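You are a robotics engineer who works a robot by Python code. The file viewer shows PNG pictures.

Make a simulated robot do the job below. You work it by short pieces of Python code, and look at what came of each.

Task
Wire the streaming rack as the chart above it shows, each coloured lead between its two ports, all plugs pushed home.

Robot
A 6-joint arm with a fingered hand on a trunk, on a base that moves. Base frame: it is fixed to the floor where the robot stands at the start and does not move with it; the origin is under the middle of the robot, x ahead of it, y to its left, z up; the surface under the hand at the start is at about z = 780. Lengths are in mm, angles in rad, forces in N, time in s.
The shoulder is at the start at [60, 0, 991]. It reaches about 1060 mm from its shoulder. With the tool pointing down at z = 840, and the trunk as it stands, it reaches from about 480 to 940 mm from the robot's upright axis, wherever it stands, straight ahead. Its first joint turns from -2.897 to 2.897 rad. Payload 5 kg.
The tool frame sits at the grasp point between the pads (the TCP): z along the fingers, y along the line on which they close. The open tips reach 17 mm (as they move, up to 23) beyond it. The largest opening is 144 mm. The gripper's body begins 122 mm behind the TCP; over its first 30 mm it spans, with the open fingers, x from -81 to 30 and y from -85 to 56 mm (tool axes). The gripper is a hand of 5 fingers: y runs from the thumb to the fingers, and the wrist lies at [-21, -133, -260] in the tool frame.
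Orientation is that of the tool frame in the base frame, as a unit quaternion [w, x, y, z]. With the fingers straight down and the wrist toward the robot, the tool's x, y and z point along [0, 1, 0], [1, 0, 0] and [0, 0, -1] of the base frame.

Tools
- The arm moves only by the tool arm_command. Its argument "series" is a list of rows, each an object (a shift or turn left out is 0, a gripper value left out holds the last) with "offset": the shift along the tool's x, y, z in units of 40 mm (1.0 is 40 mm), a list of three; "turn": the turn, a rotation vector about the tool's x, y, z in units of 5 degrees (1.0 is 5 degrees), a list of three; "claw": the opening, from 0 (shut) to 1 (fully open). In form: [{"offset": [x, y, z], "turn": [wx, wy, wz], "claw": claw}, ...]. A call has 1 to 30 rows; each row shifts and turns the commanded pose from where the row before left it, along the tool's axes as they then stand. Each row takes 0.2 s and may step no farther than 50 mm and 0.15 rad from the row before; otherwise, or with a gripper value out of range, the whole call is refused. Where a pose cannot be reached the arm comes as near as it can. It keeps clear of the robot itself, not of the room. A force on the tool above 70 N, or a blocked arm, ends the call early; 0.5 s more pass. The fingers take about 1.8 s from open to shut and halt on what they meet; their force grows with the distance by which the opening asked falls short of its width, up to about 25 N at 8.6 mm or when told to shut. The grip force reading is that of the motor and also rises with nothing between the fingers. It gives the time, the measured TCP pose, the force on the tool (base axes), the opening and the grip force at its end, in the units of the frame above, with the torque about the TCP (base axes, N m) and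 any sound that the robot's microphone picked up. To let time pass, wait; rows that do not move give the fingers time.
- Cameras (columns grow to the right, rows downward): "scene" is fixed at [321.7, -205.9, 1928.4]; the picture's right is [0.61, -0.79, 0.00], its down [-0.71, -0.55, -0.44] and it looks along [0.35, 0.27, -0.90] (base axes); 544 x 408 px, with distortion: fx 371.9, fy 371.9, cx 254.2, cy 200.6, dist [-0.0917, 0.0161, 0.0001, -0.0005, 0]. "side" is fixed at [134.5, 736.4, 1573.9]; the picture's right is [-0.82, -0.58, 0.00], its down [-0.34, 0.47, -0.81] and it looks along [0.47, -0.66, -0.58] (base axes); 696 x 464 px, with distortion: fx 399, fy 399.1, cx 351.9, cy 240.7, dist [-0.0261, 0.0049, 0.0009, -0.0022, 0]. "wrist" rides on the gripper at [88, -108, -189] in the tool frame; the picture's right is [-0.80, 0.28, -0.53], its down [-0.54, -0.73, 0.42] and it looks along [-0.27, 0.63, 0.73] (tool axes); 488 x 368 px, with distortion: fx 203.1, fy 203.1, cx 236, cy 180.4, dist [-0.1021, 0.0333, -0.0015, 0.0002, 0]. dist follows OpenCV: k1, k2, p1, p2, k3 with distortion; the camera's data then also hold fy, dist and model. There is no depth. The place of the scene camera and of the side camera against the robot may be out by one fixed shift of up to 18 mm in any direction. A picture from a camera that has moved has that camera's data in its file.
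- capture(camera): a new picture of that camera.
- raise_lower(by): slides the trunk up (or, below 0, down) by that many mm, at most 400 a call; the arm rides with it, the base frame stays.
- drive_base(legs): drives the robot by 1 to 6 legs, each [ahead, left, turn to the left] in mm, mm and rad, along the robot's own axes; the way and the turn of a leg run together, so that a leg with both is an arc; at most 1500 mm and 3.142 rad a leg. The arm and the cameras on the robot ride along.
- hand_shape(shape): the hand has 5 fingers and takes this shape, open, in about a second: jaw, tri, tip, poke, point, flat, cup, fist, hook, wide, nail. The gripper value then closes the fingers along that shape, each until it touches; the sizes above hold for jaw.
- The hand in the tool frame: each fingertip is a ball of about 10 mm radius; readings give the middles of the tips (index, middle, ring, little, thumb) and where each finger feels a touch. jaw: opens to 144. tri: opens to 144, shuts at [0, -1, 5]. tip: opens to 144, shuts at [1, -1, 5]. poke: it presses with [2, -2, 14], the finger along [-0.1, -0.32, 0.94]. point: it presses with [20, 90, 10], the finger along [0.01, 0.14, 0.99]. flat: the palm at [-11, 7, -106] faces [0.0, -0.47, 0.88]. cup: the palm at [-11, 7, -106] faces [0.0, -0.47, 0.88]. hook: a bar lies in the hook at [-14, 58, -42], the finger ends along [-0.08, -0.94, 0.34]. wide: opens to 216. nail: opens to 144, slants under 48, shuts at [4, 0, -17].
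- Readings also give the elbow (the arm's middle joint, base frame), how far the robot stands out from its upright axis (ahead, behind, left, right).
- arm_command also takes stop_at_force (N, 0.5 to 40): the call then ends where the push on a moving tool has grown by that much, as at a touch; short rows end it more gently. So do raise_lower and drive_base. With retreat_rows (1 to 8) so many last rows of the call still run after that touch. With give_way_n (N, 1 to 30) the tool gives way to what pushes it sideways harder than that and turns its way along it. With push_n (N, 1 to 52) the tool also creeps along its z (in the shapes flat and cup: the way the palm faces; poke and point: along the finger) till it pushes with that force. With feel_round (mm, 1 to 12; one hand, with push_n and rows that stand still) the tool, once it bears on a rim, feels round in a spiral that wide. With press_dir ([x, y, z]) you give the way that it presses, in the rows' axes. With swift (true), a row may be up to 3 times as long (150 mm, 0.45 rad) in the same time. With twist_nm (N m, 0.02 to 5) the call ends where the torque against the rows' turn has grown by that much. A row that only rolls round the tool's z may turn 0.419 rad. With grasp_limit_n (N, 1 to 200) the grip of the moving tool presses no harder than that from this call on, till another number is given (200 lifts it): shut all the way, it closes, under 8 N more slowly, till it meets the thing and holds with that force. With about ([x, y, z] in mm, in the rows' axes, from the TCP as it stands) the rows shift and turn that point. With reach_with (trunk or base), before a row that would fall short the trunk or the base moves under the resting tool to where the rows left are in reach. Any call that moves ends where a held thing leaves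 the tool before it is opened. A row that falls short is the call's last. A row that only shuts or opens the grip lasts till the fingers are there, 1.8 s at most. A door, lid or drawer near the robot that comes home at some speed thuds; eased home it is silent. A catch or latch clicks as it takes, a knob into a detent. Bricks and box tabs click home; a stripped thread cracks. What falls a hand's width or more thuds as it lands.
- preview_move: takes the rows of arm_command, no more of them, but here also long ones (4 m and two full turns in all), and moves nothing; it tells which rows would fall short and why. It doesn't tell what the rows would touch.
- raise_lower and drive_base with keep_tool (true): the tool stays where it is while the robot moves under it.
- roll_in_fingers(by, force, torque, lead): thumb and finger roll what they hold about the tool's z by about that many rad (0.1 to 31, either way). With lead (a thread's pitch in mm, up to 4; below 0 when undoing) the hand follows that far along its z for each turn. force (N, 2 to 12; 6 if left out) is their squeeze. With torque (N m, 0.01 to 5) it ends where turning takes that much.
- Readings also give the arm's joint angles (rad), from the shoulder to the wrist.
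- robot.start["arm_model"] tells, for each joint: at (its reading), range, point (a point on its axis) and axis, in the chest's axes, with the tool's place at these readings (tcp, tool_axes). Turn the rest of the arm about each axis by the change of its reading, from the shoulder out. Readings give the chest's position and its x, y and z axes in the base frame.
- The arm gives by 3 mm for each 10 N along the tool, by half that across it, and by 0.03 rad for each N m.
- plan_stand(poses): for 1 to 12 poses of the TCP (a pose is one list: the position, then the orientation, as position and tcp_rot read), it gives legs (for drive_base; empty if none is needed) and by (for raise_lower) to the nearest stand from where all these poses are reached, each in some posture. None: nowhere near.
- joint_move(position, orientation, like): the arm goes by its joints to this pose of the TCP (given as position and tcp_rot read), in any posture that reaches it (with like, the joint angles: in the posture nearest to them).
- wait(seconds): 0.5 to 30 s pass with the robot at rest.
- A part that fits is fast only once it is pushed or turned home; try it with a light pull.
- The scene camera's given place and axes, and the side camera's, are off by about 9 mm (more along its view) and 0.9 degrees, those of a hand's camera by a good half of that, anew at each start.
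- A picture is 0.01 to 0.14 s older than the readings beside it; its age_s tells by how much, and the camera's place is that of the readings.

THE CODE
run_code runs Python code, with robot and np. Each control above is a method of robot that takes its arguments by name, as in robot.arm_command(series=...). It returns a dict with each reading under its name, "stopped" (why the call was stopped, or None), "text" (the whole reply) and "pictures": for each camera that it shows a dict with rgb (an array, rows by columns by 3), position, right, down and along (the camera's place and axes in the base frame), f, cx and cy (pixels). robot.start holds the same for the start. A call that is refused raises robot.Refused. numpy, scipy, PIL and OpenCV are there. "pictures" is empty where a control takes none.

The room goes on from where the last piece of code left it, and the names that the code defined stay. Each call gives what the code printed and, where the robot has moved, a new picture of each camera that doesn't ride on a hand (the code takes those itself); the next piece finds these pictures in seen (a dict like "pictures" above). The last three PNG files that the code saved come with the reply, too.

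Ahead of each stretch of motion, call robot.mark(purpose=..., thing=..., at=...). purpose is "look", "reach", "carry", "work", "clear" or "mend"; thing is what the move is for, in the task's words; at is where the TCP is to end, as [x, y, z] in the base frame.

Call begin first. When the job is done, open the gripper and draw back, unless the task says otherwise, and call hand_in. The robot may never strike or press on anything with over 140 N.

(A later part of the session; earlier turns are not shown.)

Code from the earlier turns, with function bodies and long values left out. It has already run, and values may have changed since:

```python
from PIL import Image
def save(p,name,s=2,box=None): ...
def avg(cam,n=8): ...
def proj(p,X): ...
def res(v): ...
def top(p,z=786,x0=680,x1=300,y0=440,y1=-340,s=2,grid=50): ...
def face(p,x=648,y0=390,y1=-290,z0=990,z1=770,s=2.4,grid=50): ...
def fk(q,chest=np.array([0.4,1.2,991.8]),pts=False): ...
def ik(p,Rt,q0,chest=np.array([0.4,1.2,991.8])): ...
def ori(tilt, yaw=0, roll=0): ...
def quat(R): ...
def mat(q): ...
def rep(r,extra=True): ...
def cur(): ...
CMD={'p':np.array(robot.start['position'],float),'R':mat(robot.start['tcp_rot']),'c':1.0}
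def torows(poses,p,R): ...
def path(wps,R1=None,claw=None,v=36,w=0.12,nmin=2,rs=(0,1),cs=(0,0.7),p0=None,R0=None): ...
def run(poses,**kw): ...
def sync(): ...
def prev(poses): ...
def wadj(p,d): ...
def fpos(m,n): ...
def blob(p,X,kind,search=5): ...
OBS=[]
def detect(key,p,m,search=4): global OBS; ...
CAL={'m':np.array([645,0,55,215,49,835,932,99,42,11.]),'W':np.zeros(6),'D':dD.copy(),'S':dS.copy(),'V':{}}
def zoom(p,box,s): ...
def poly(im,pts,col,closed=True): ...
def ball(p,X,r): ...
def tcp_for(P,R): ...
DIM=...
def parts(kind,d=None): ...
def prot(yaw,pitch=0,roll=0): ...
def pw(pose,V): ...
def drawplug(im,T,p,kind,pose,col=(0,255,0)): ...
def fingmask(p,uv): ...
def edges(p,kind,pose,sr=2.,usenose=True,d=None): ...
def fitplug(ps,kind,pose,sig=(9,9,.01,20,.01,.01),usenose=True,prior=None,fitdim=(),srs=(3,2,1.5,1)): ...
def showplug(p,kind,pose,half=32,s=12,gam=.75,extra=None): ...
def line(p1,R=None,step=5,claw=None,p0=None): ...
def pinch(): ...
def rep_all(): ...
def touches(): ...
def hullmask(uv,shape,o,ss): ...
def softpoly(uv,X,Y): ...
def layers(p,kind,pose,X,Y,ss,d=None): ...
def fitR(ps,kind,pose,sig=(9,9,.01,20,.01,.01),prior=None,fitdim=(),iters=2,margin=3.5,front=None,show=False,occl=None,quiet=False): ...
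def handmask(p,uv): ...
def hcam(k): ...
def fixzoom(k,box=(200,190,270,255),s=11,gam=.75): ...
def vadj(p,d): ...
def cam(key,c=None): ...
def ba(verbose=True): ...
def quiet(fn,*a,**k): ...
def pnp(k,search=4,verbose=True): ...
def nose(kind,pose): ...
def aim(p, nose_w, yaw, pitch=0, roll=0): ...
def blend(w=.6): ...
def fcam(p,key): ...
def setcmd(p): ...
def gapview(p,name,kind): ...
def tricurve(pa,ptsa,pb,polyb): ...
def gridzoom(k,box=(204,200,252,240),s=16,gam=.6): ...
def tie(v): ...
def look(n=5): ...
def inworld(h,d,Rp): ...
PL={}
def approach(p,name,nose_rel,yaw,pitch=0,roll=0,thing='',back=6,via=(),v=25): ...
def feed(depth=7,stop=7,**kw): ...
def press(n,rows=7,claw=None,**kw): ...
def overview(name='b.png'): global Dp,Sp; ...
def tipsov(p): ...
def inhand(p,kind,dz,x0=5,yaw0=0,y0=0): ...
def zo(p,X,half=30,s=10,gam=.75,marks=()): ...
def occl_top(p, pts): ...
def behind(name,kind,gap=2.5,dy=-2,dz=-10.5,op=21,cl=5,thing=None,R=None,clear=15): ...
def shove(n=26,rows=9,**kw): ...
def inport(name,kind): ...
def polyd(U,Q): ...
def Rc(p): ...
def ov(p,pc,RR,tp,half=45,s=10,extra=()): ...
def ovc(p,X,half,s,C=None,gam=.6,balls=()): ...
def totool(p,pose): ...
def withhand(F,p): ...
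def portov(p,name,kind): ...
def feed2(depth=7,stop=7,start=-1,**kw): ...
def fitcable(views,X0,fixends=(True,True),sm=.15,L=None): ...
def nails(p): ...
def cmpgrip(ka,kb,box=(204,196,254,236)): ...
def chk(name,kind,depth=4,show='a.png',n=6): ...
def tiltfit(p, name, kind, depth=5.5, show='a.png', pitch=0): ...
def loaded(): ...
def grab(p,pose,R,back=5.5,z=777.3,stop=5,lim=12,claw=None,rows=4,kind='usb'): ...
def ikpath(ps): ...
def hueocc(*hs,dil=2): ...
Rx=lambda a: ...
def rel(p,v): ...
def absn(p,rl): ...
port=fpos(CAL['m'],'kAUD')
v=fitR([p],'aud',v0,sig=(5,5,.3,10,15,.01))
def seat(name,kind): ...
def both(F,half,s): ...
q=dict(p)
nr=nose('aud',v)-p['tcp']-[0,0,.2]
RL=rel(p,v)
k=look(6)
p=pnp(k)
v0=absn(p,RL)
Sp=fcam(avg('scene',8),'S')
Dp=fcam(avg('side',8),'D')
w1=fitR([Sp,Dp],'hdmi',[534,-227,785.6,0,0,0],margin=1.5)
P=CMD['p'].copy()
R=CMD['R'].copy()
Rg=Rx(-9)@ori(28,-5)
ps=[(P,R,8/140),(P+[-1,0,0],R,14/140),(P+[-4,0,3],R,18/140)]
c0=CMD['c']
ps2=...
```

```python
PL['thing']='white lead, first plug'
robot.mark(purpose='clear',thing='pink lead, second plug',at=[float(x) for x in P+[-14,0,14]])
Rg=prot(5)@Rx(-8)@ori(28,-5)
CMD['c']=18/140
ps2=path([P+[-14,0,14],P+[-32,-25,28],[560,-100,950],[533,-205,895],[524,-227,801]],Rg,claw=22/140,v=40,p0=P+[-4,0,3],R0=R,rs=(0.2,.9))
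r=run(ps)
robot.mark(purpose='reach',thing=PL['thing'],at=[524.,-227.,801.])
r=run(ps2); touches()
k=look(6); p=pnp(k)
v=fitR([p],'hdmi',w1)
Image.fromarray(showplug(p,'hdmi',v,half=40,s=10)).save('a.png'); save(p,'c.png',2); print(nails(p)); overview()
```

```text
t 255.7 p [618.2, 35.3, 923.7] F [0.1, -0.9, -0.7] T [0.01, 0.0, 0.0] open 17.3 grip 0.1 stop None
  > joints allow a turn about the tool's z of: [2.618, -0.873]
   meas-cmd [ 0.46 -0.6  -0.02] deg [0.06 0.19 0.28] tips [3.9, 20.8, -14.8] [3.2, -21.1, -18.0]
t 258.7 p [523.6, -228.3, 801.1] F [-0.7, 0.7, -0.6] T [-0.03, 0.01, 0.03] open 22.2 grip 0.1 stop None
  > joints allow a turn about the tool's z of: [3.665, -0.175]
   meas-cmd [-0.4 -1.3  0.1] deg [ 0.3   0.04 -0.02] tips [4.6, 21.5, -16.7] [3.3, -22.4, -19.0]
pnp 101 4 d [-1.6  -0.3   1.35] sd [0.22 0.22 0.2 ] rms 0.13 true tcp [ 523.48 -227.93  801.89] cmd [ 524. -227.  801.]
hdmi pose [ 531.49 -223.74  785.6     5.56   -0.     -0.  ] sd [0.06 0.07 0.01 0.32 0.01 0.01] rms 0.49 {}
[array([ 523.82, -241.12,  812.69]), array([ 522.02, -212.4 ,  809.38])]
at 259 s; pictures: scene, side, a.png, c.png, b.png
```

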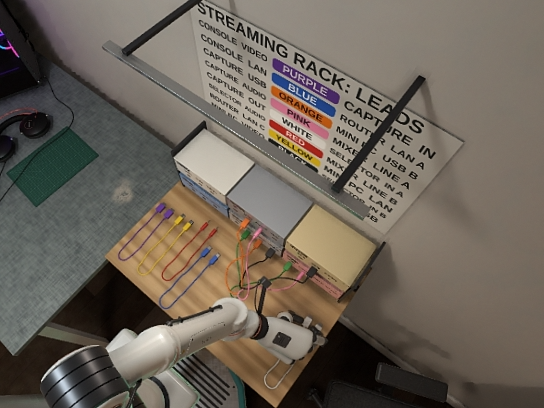

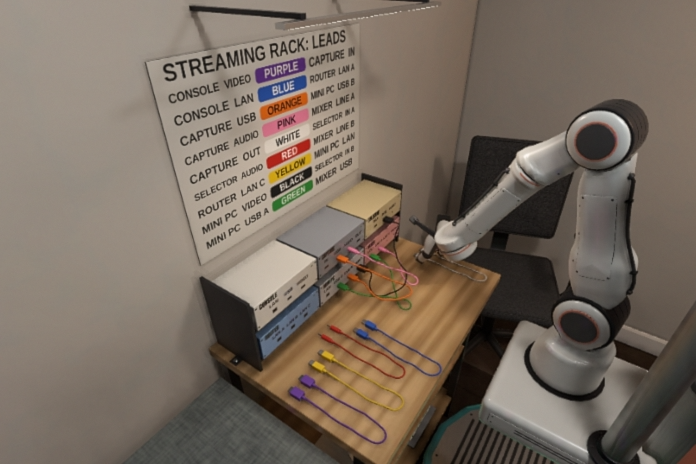

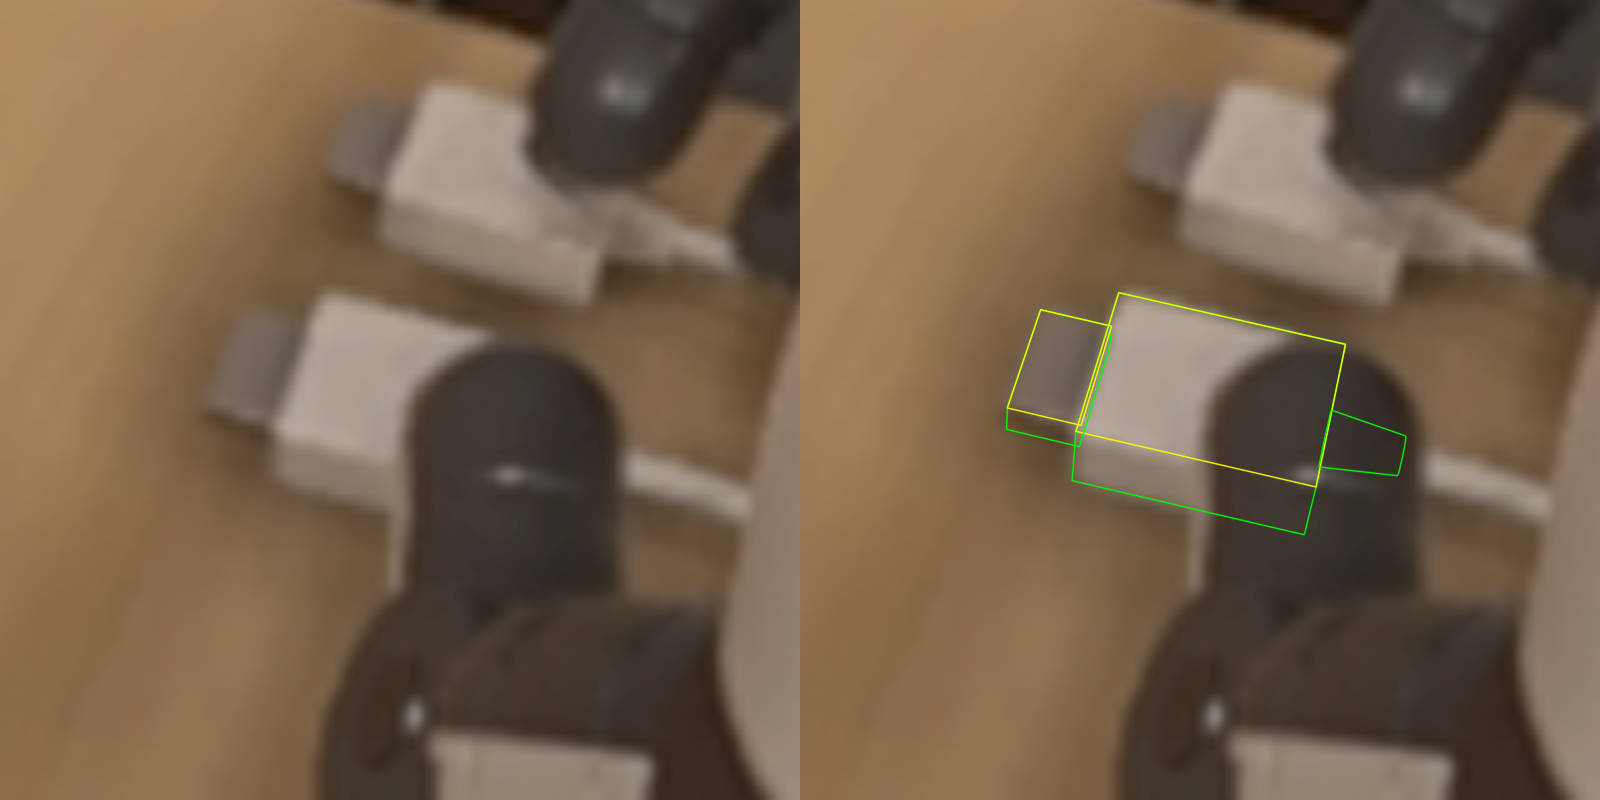

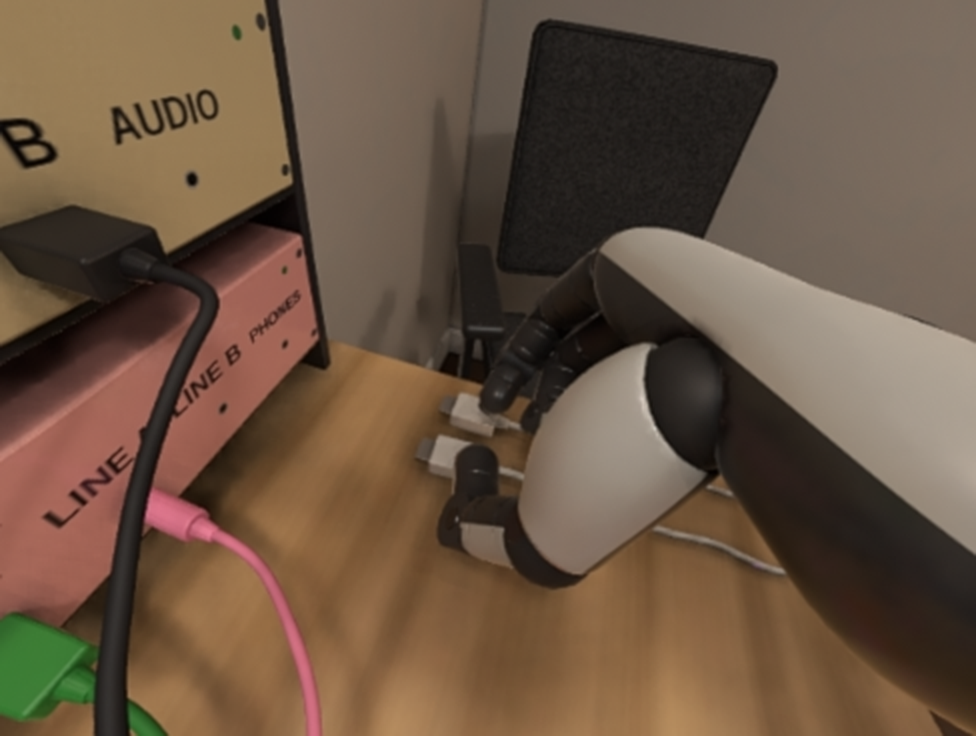

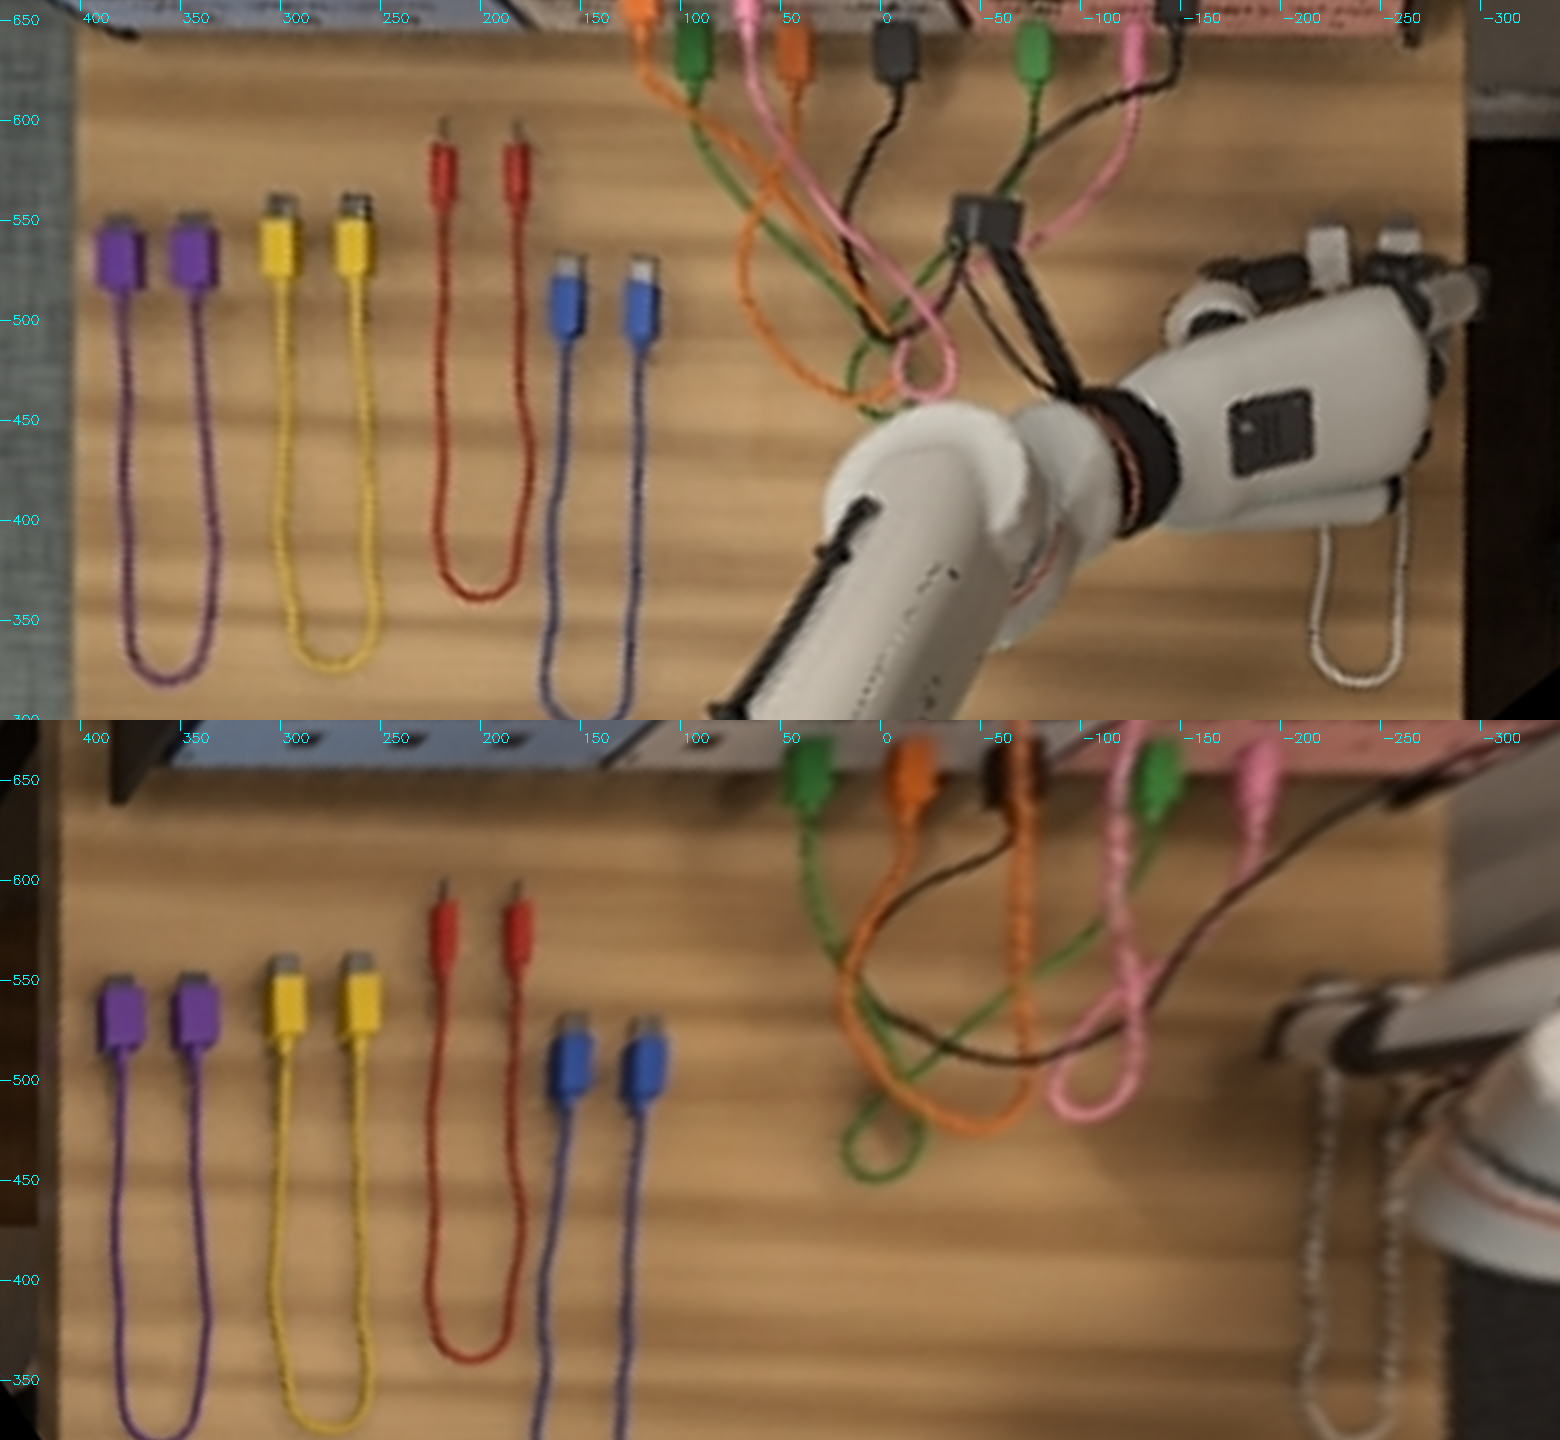

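```python
out=grab(p,v,Rg,back=8,z=781.0,stop=4,lim=12,claw=20/140,kind='hdmi')
if out:
    k,p,v=out; print(nails(p)); save(p,'c.png',2); print(nose('hdmi',v)-p['tcp'])
```

```text
t 260.9 p [525.1, -225.9, 781.4] F [-0.7, 0.5, 2.6] T [-0.08, 0.03, -0.02] open 20.9 grip 0.1 stop stopped in row 6: the force on the tool changed by as much as was asked; the commanded pose now lies on the row's line, as far along as the tool got
  > touch: [[-3.1, 24.9, -8.9], -, -, -, -]
  > joints allow a turn about the tool's z of: [4.887, 0.0]
  > stopped in row 6: the force on the tool changed by as much as was asked; the commanded pose now lies on the row's line, as far along as the tool got
   meas-cmd [ 1.57 -0.19  0.23] deg [-0.54  0.01  0.  ] tips [4.6, 21.5, -16.7] [2.9, -20.9, -17.8]
touch world [[518.1, -249.6, 791.3], None, None, None, None]
stopped at [ 525.1 -225.9  781.4]
t 262.2 p [524.7, -226.1, 781.2] F [-0.4, -1.0, 1.9] T [0.02, 0.02, 0.03] open 14.0 grip 11.5 stop None
  > mean force: [-0.53, -0.08, 1.83]
  > touch: [[0.6, 10.5, -6.4], -, -, -, [-2.6, -11.5, -7.6]]
  > joints allow a turn about the tool's z of: [4.887, 0.0]
   meas-cmd [-0.4 -0.2 -0.2] deg [0.15 0.16 0.05] tips [4.2, 16.8, -15.8] [4.0, -18.5, -17.9]
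touch world [[522.2, -235.7, 788.5], None, None, None, [518.8, -214.0, 785.0]]
pnp 102 5 d [-1.67  0.52 -0.34] sd [0.19 0.21 0.14] rms 0.12 true tcp [ 522.46 -225.55  782.8 ] cmd [ 525.1 -225.9  781.4]
hdmi pose [ 531.36 -224.01  785.61    6.     -0.     -0.  ] sd [0.05 0.05 0.01 0.25 0.01 0.01] rms 0.65 {}
centre-tcp [8.9  1.54 2.81]
[array([ 522.9 , -234.18,  792.03]), array([ 522.18, -213.95,  790.15])]
[30.97  3.86  2.81]
at 262 s; pictures: scene, side, a.png, c.png
```

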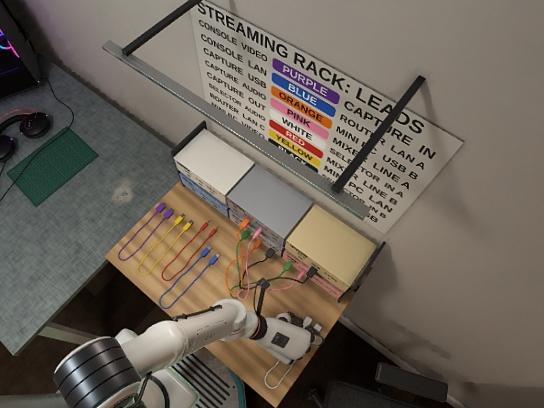

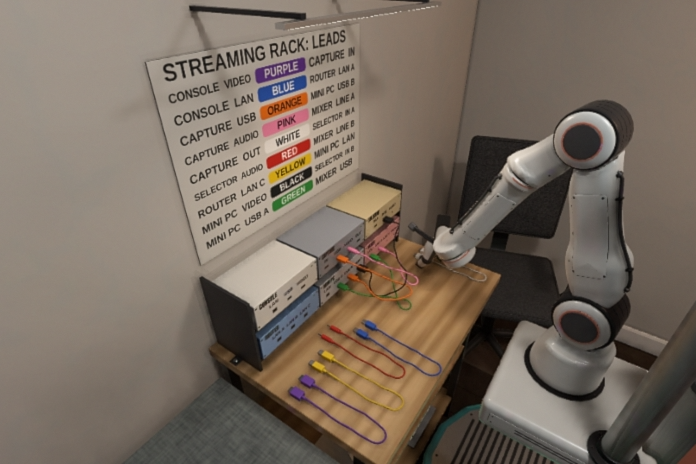

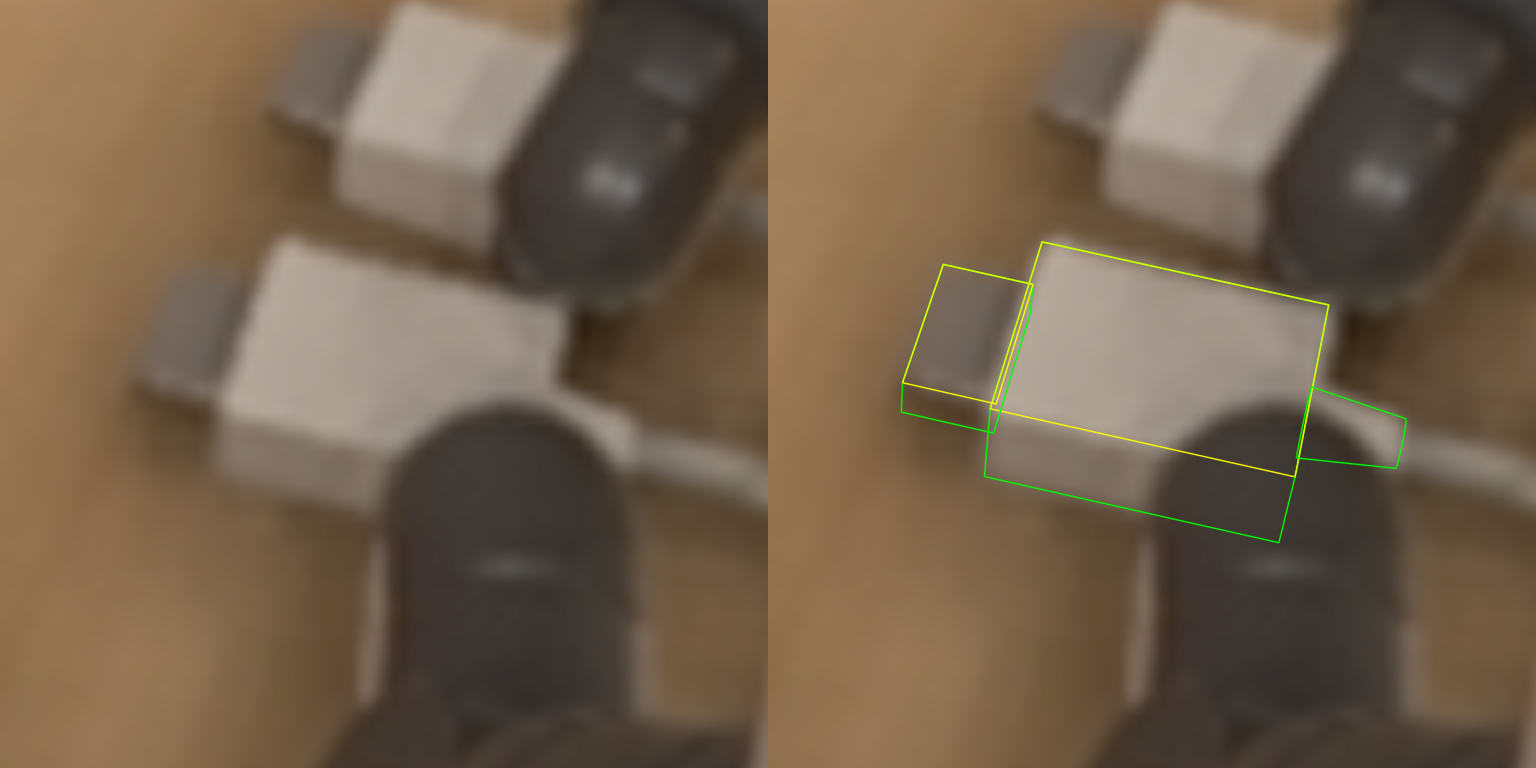

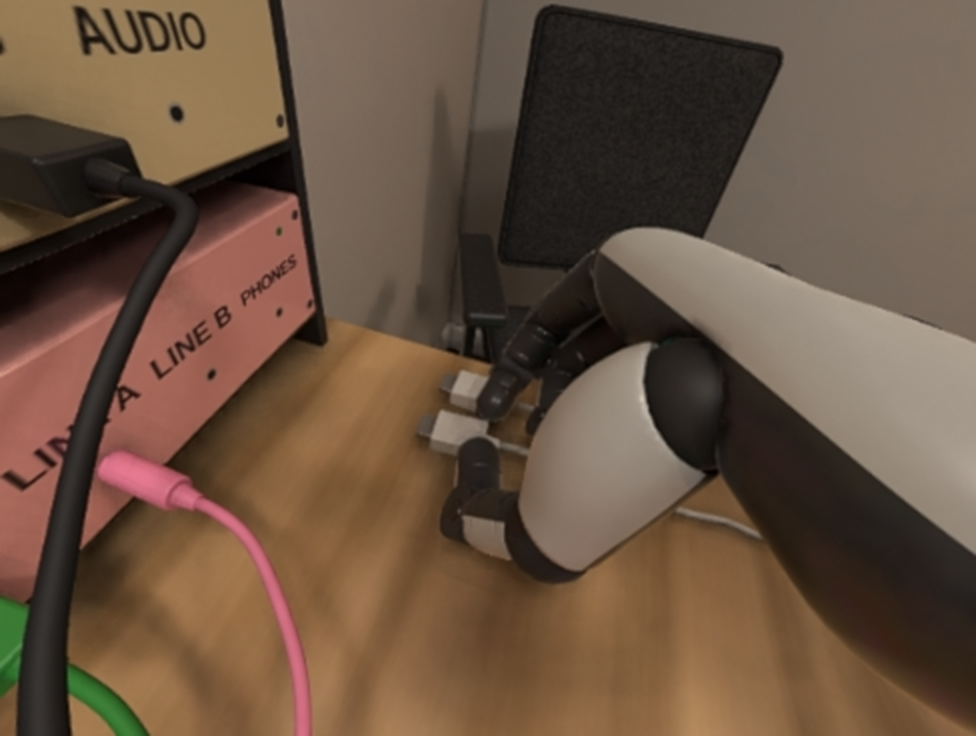

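```python
kg=k; RL=rel(p,v); setcmd(p)
Rw=prot(np.degrees(CAL['m'][1]))@prot(v[3]).T@p['R']
port=fpos(CAL['m'],'sA'); nt=RL[0]+RL[1]@[DIM['hdmi']['L']/2+DIM['hdmi']['nl'],0,0]; T0=port-Rw@nt; print(T0)
robot.mark(purpose='carry',thing='white lead, first plug to selector IN A',at=[float(x) for x in T0])
ps=path([[522,-222,803],[518,-195,865],[532,-130,934],[562,-108,934],T0-[16,0,0]],Rw,v=32,rs=(0.1,0.7))
print(len(ps)); ikpath(ps)
r=run(ps); touches()
k=look(6); p=pnp(k); v0=absn(p,RL); print('pred',v0,nose('hdmi',v0)-port)
cmpgrip(kg,k,box=(200,190,260,236))
v=fitR([p],'hdmi',v0,sig=(5,5,.6,10,10,4)); print('nose-port',nose('hdmi',v)-port)
Image.fromarray(showplug(p,'hdmi',v,half=36,s=11,extra=portov(p,'sA','hdmi'))).save('a.png'); save(p,'b.png',2)
```

```text
[ 602.86 -106.46  927.16]
10
max err 8.3743258436461e-12
t 264.7 p [588.9, -108.0, 927.3] F [0.2, 0.7, 0.0] T [0.0, 0.0, 0.02] open 13.4 grip 12.1 stop None
  > touch: [[-0.3, 9.2, -7.1], -, -, -, [-2.2, -10.5, -6.5]]
  > joints allow a turn about the tool's z of: [2.094, -1.222]
   meas-cmd [ 2.04 -1.54  0.14] deg [ 0.11  0.07 -0.03] tips [5.1, 15.8, -15.8] [4.0, -18.5, -17.9]
touch world [[584.4, -115.9, 934.6], None, None, None, [585.1, -96.5, 930.5]]
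pnp: too few 2
pred [ 596.55 -107.13  929.6    -0.32   -0.07    0.04] [-15.32  -1.24  -0.4 ]
hdmi pose [ 596.27 -103.88  933.8    -2.04   -3.7    -3.88] sd [0.06 0.3  0.4  0.39 0.57 0.57] rms 0.68 {}
nose-port [-15.65   1.34   2.4 ]
at 265 s; pictures: scene, side, c.png, a.png, b.png
```

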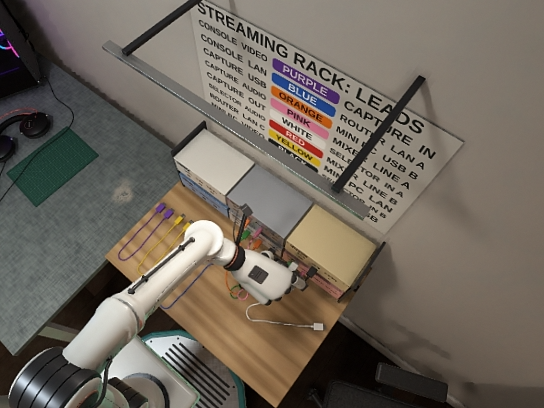

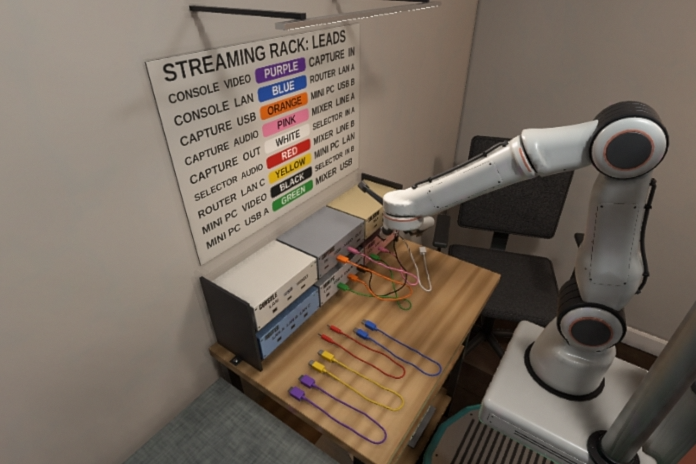

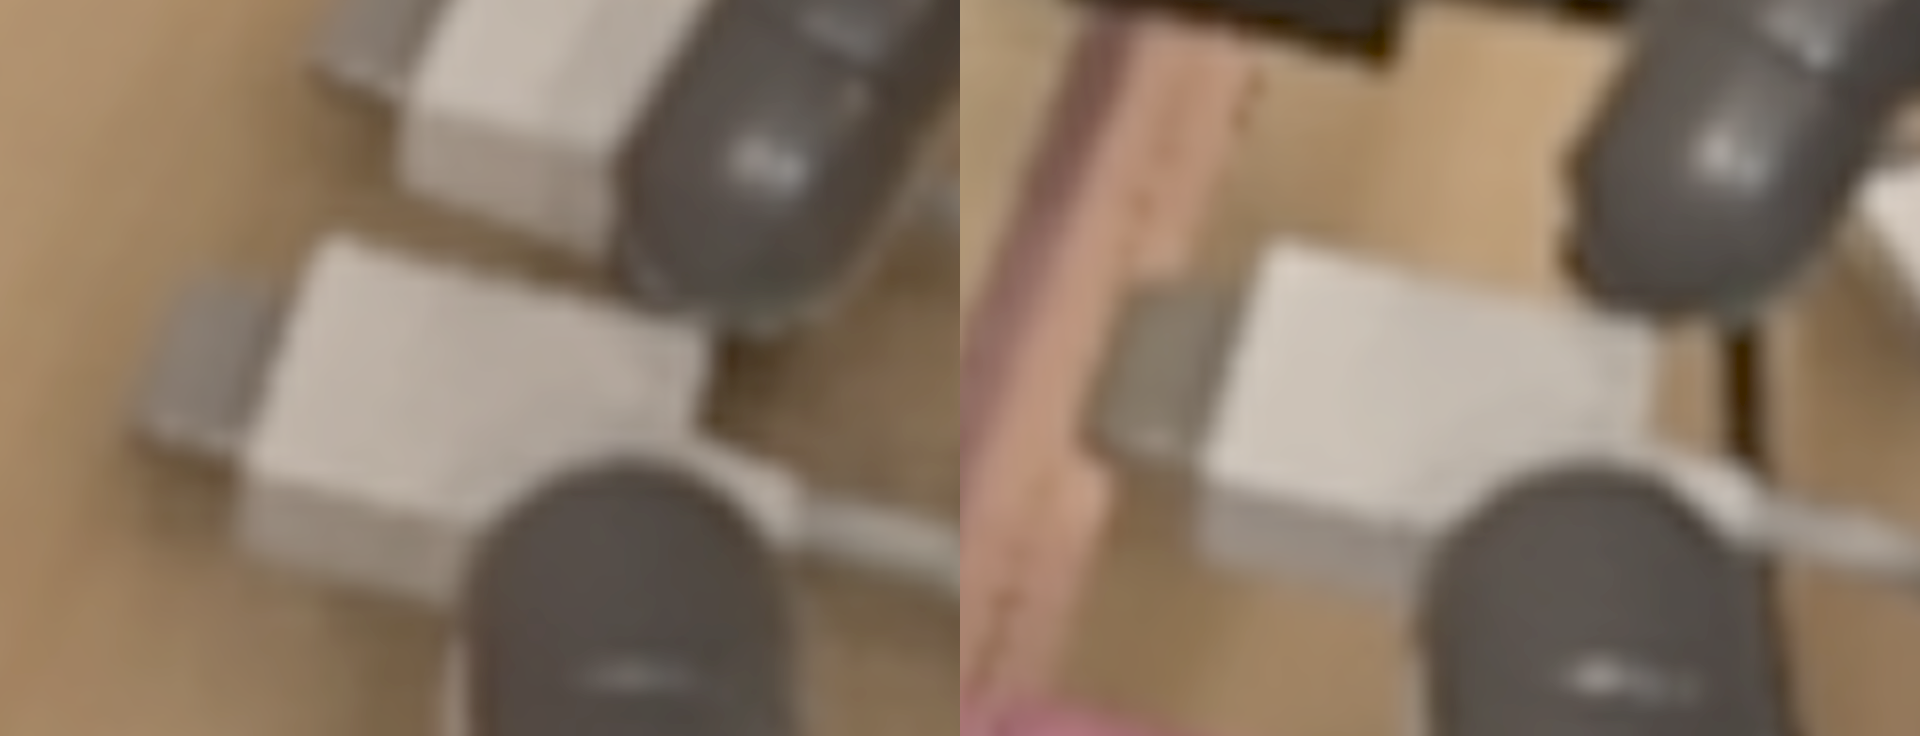

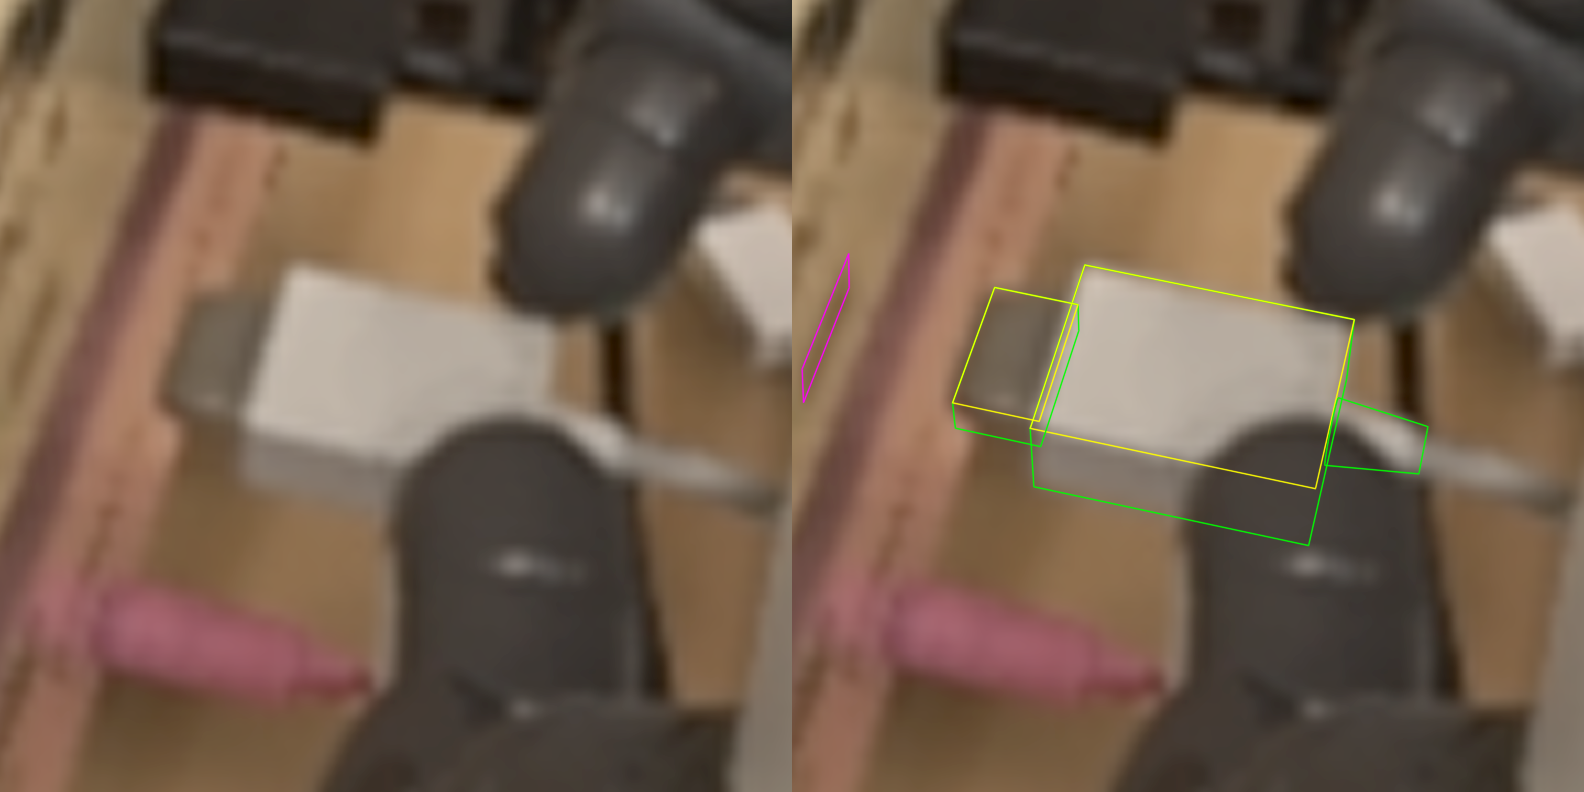

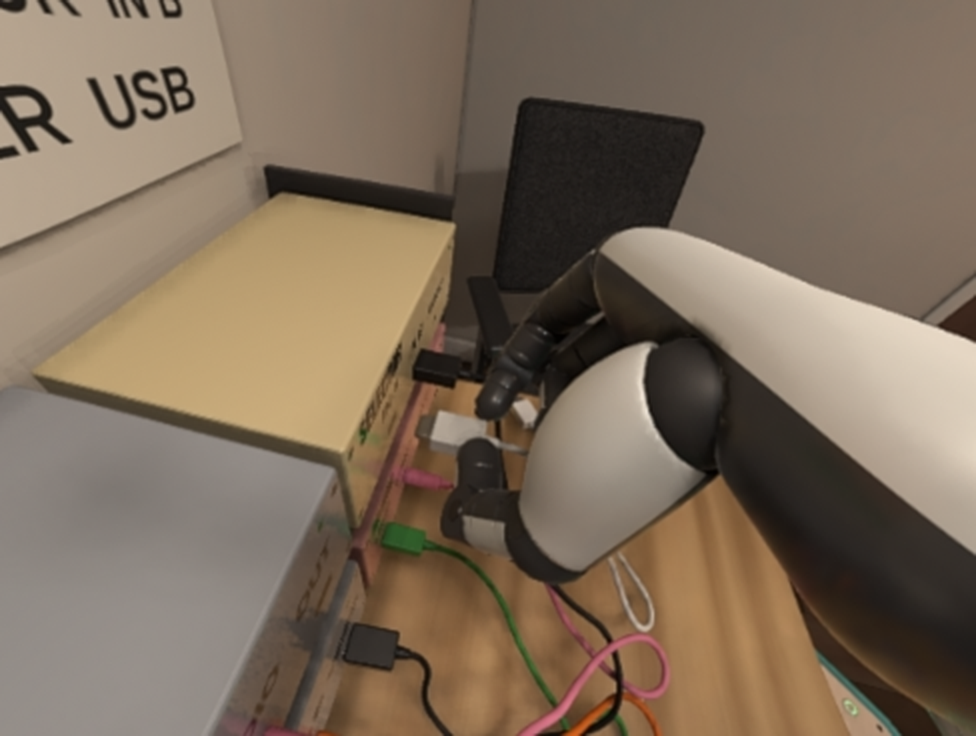

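```python
KIND={'kUSB':'usb','mUB':'usb','mUA':'usb','xUSB':'usb','mVID':'hdmi','sB':'hdmi','xA':'aud','kAUD':'aud','sA':'hdmi','kOUT':'hdmi','xB':'aud','sAUD':'aud','rA':'lan','rC':'lan','mLAN':'lan','cLAN':'lan','cVID':'hdmi','kIN':'hdmi'}
def inview(p,X,m=22):
    u=proj(p,X)[0]; d=(np.array(X)-p['position'])@p['along']
    return d>40 and m<u[0]<488-m and m<u[1]<368-m and not handmask(p,np.array([u])).any()
for kk in (89,90,95,101,102):
    c=cam(kk); print(kk,c['tcp'],len([o for o in OBS if o[0]==kk]))
    for nm in ('xUSB','mVID','mUB','sB','xA'):
        if nm=='xA' and kk<95: continue
        s0=seat(nm,KIND[nm])
        if inview(c,s0[:3]):
            w=fitR([c],KIND[nm],s0,sig=(5,5,.01,1,.01,.01),quiet=True); print('   ',nm,w[:4]-s0[:4])
c=hcam(k); print(k,c['tcp'],cur()[0],CMD['p'])
for nm in ('xUSB','mVID','sB','xA'):
    s0=seat(nm,KIND[nm]); w=fitR([c],KIND[nm],s0,sig=(5,5,.01,1,.01,.01),quiet=True); print('   ',nm,w[:4]-s0[:4])
```

```text
89 [539.81 -86.37 795.95] 11
    xUSB [-0.35  0.37 -0.   -1.12]
    mVID [-0.39 -1.03 -0.    2.53]
    mUB [-1.02 -0.33  1.14  0.18]
    sB [-0.35  0.18  0.   -3.61]
90 [541.07 -89.15 777.08] 10
    xUSB [-0.24  0.21  0.   -1.21]
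    mVID [-0.32 -1.17 -0.    2.66]
    mUB [-0.49 -0.28  0.    0.32]
    sB [ 0.37 -0.59 -0.    4.37]
95 [ 580.76 -174.63  846.8 ] 9
    xUSB [-0.31 -0.07 -0.   -0.41]
    sB [ 0.16  0.01 -0.35  1.23]
    xA [-0.47  0.59  0.   -0.74]
101 [ 523.48 -227.93  801.89] 4
    sB [ 1.62 -0.86 -0.69 -0.74]
    xA [1.3  0.92 0.   0.71]
102 [ 522.46 -225.55  782.8 ] 5
    sB [ 1.53 -0.14 -0.01  5.27]
    xA [1.44 0.86 0.01 0.13]
103 [ 587.53 -107.68  926.8 ] [ 588.9 -108.   927.3] [ 586.86 -106.46  927.16]
    xUSB [-0.35  1.   -0.   -0.69]
    mVID [-0.26 -0.88 -0.    2.7 ]
    sB [-0.24  0.35 -0.    0.65]
    xA [-0.21  1.02  0.   -0.52]
at 265 s; pictures: none, as the robot has not moved
```

```python
SOFF={'xUSB':[-.3,.2],'mVID':[-.35,-1.1],'mUB':[-.5,-.3],'sB':[0,0],'xA':[-.45,.55]}
q=dict(p); q['tcp']=np.array([587.5,-108.0,926.9])
vv=v0+[0,1.05,1.4,0,0,0]; RL=rel(p,vv)
approach(q,'sA',[31.2,1.5,4.1],yaw=-0.3,thing='white lead, first plug into selector IN A',back=4,v=15)
r=feed2(depth=7,stop=6)
k=look(6); p=pnp(k); v0=absn(p,RL); print('pred nose-port',nose('hdmi',v0)-port)
Image.fromarray(showplug(p,'hdmi',v0,half=32,s=12,gam=.8,extra=portov(p,'sA','hdmi'))).save('a.png')
```

```text
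t 265.5 p [599.6, -106.5, 925.3] F [0.4, 0.0, -0.4] T [0.0, 0.01, 0.01] open 13.4 grip 12.2 stop None
  > touch: [[0.5, 11.0, -6.7], -, -, -, [-1.9, -11.4, -7.1]]
  > joints allow a turn about the tool's z of: [2.094, -1.222]
   meas-cmd [ 0.73  1.03 -0.57] deg [ 0.07  0.   -0.01] tips [5.1, 15.8, -15.8] [4.0, -18.5, -17.9]
off [-3.27  1.03 -0.57]
t 267.1 p [606.0, -108.5, 925.8] F [-0.3, -0.3, -0.6] T [0.02, -0.04, -0.01] open 13.0 grip 12.0 stop stopped in row 5: the force on the tool changed by as much as was asked; the commanded pose now lies on the row's line, as far along as the tool got
  > touch: [[-0.1, 10.0, -7.6], -, -, -, [-2.6, -9.4, -6.7]]
  > joints allow a turn about the tool's z of: [2.094, -1.222]
  > stopped in row 5: the force on the tool changed by as much as was asked; the commanded pose now lies on the row's line, as far along as the tool got
   meas-cmd [-3.87 -0.97 -0.07] deg [ 0.06 -0.11 -0.  ] tips [5.5, 17.5, -15.7] [4.0, -18.5, -17.9]
touch world [[601.3, -117.1, 933.7], None, None, None, [601.6, -98.0, 929.1]]
depth [ 3.13 -0.97 -0.07]
pnp: too few 1
pred nose-port [ 3.85 -0.37 -0.18]
at 267 s; pictures: scene, side, a.png
```

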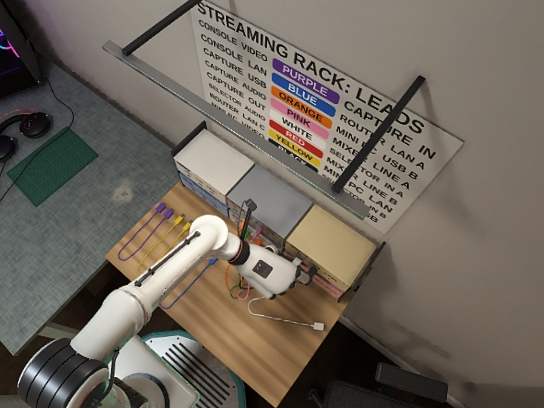

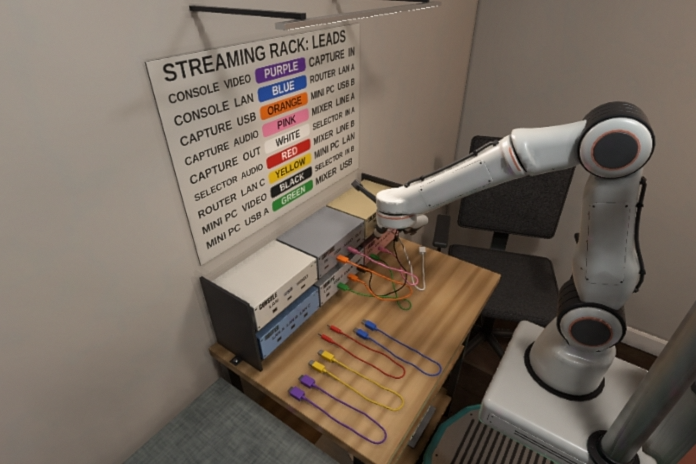

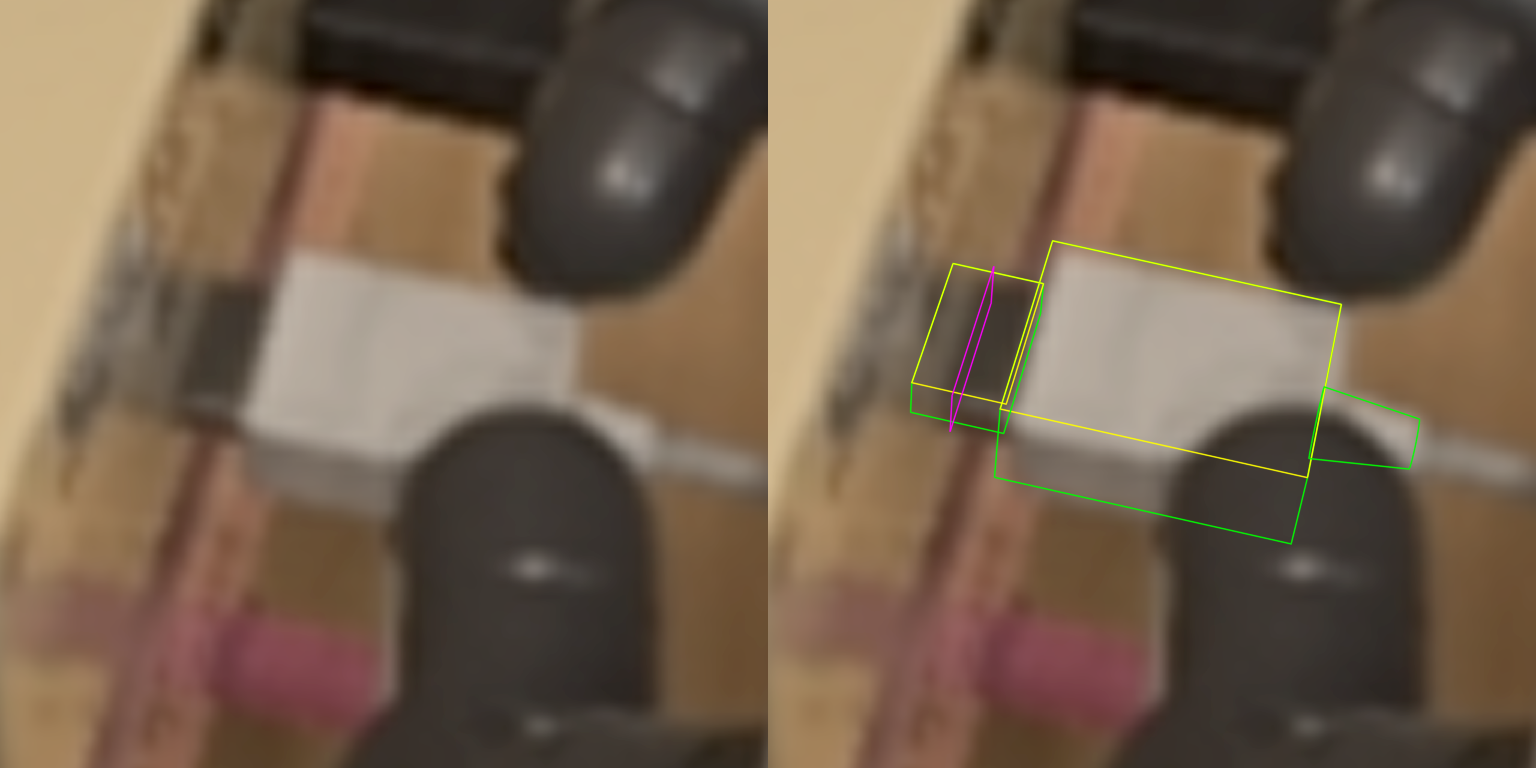

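```python
r=press(10,8,grasp_limit_n=18)
k=look(6); p=pnp(k); v0=absn(p,RL); print('pred nose-port',nose('hdmi',v0)-port)
Image.fromarray(showplug(p,'hdmi',v0,half=32,s=12,gam=.8,extra=portov(p,'sA','hdmi'))).save('a.png')
```

```text
t 268.8 p [606.2, -105.5, 927.4] F [-8.9, 0.5, 0.3] T [0.03, -0.09, 0.05] open 12.5 grip 17.9 stop None
  > mean force: [-8.14, 0.03, 0.26]
  > touch: [[-1.6, 9.5, -7.3], -, -, -, [-2.5, -10.1, -7.0]]
  > joints allow a turn about the tool's z of: [2.094, -1.222]
   meas-cmd [0.2 3.  1.6] deg [ 0.14 -0.01 -0.08] tips [4.9, 17.0, -15.7] [2.4, -17.5, -18.4]
touch world [[600.4, -113.6, 934.2], None, None, None, [601.9, -94.3, 931.0]]
depth [3.33 2.03 1.53]
pnp: too few 0
pred nose-port [ 4.56  1.5  -0.04]
at 269 s; pictures: scene, side, a.png
```

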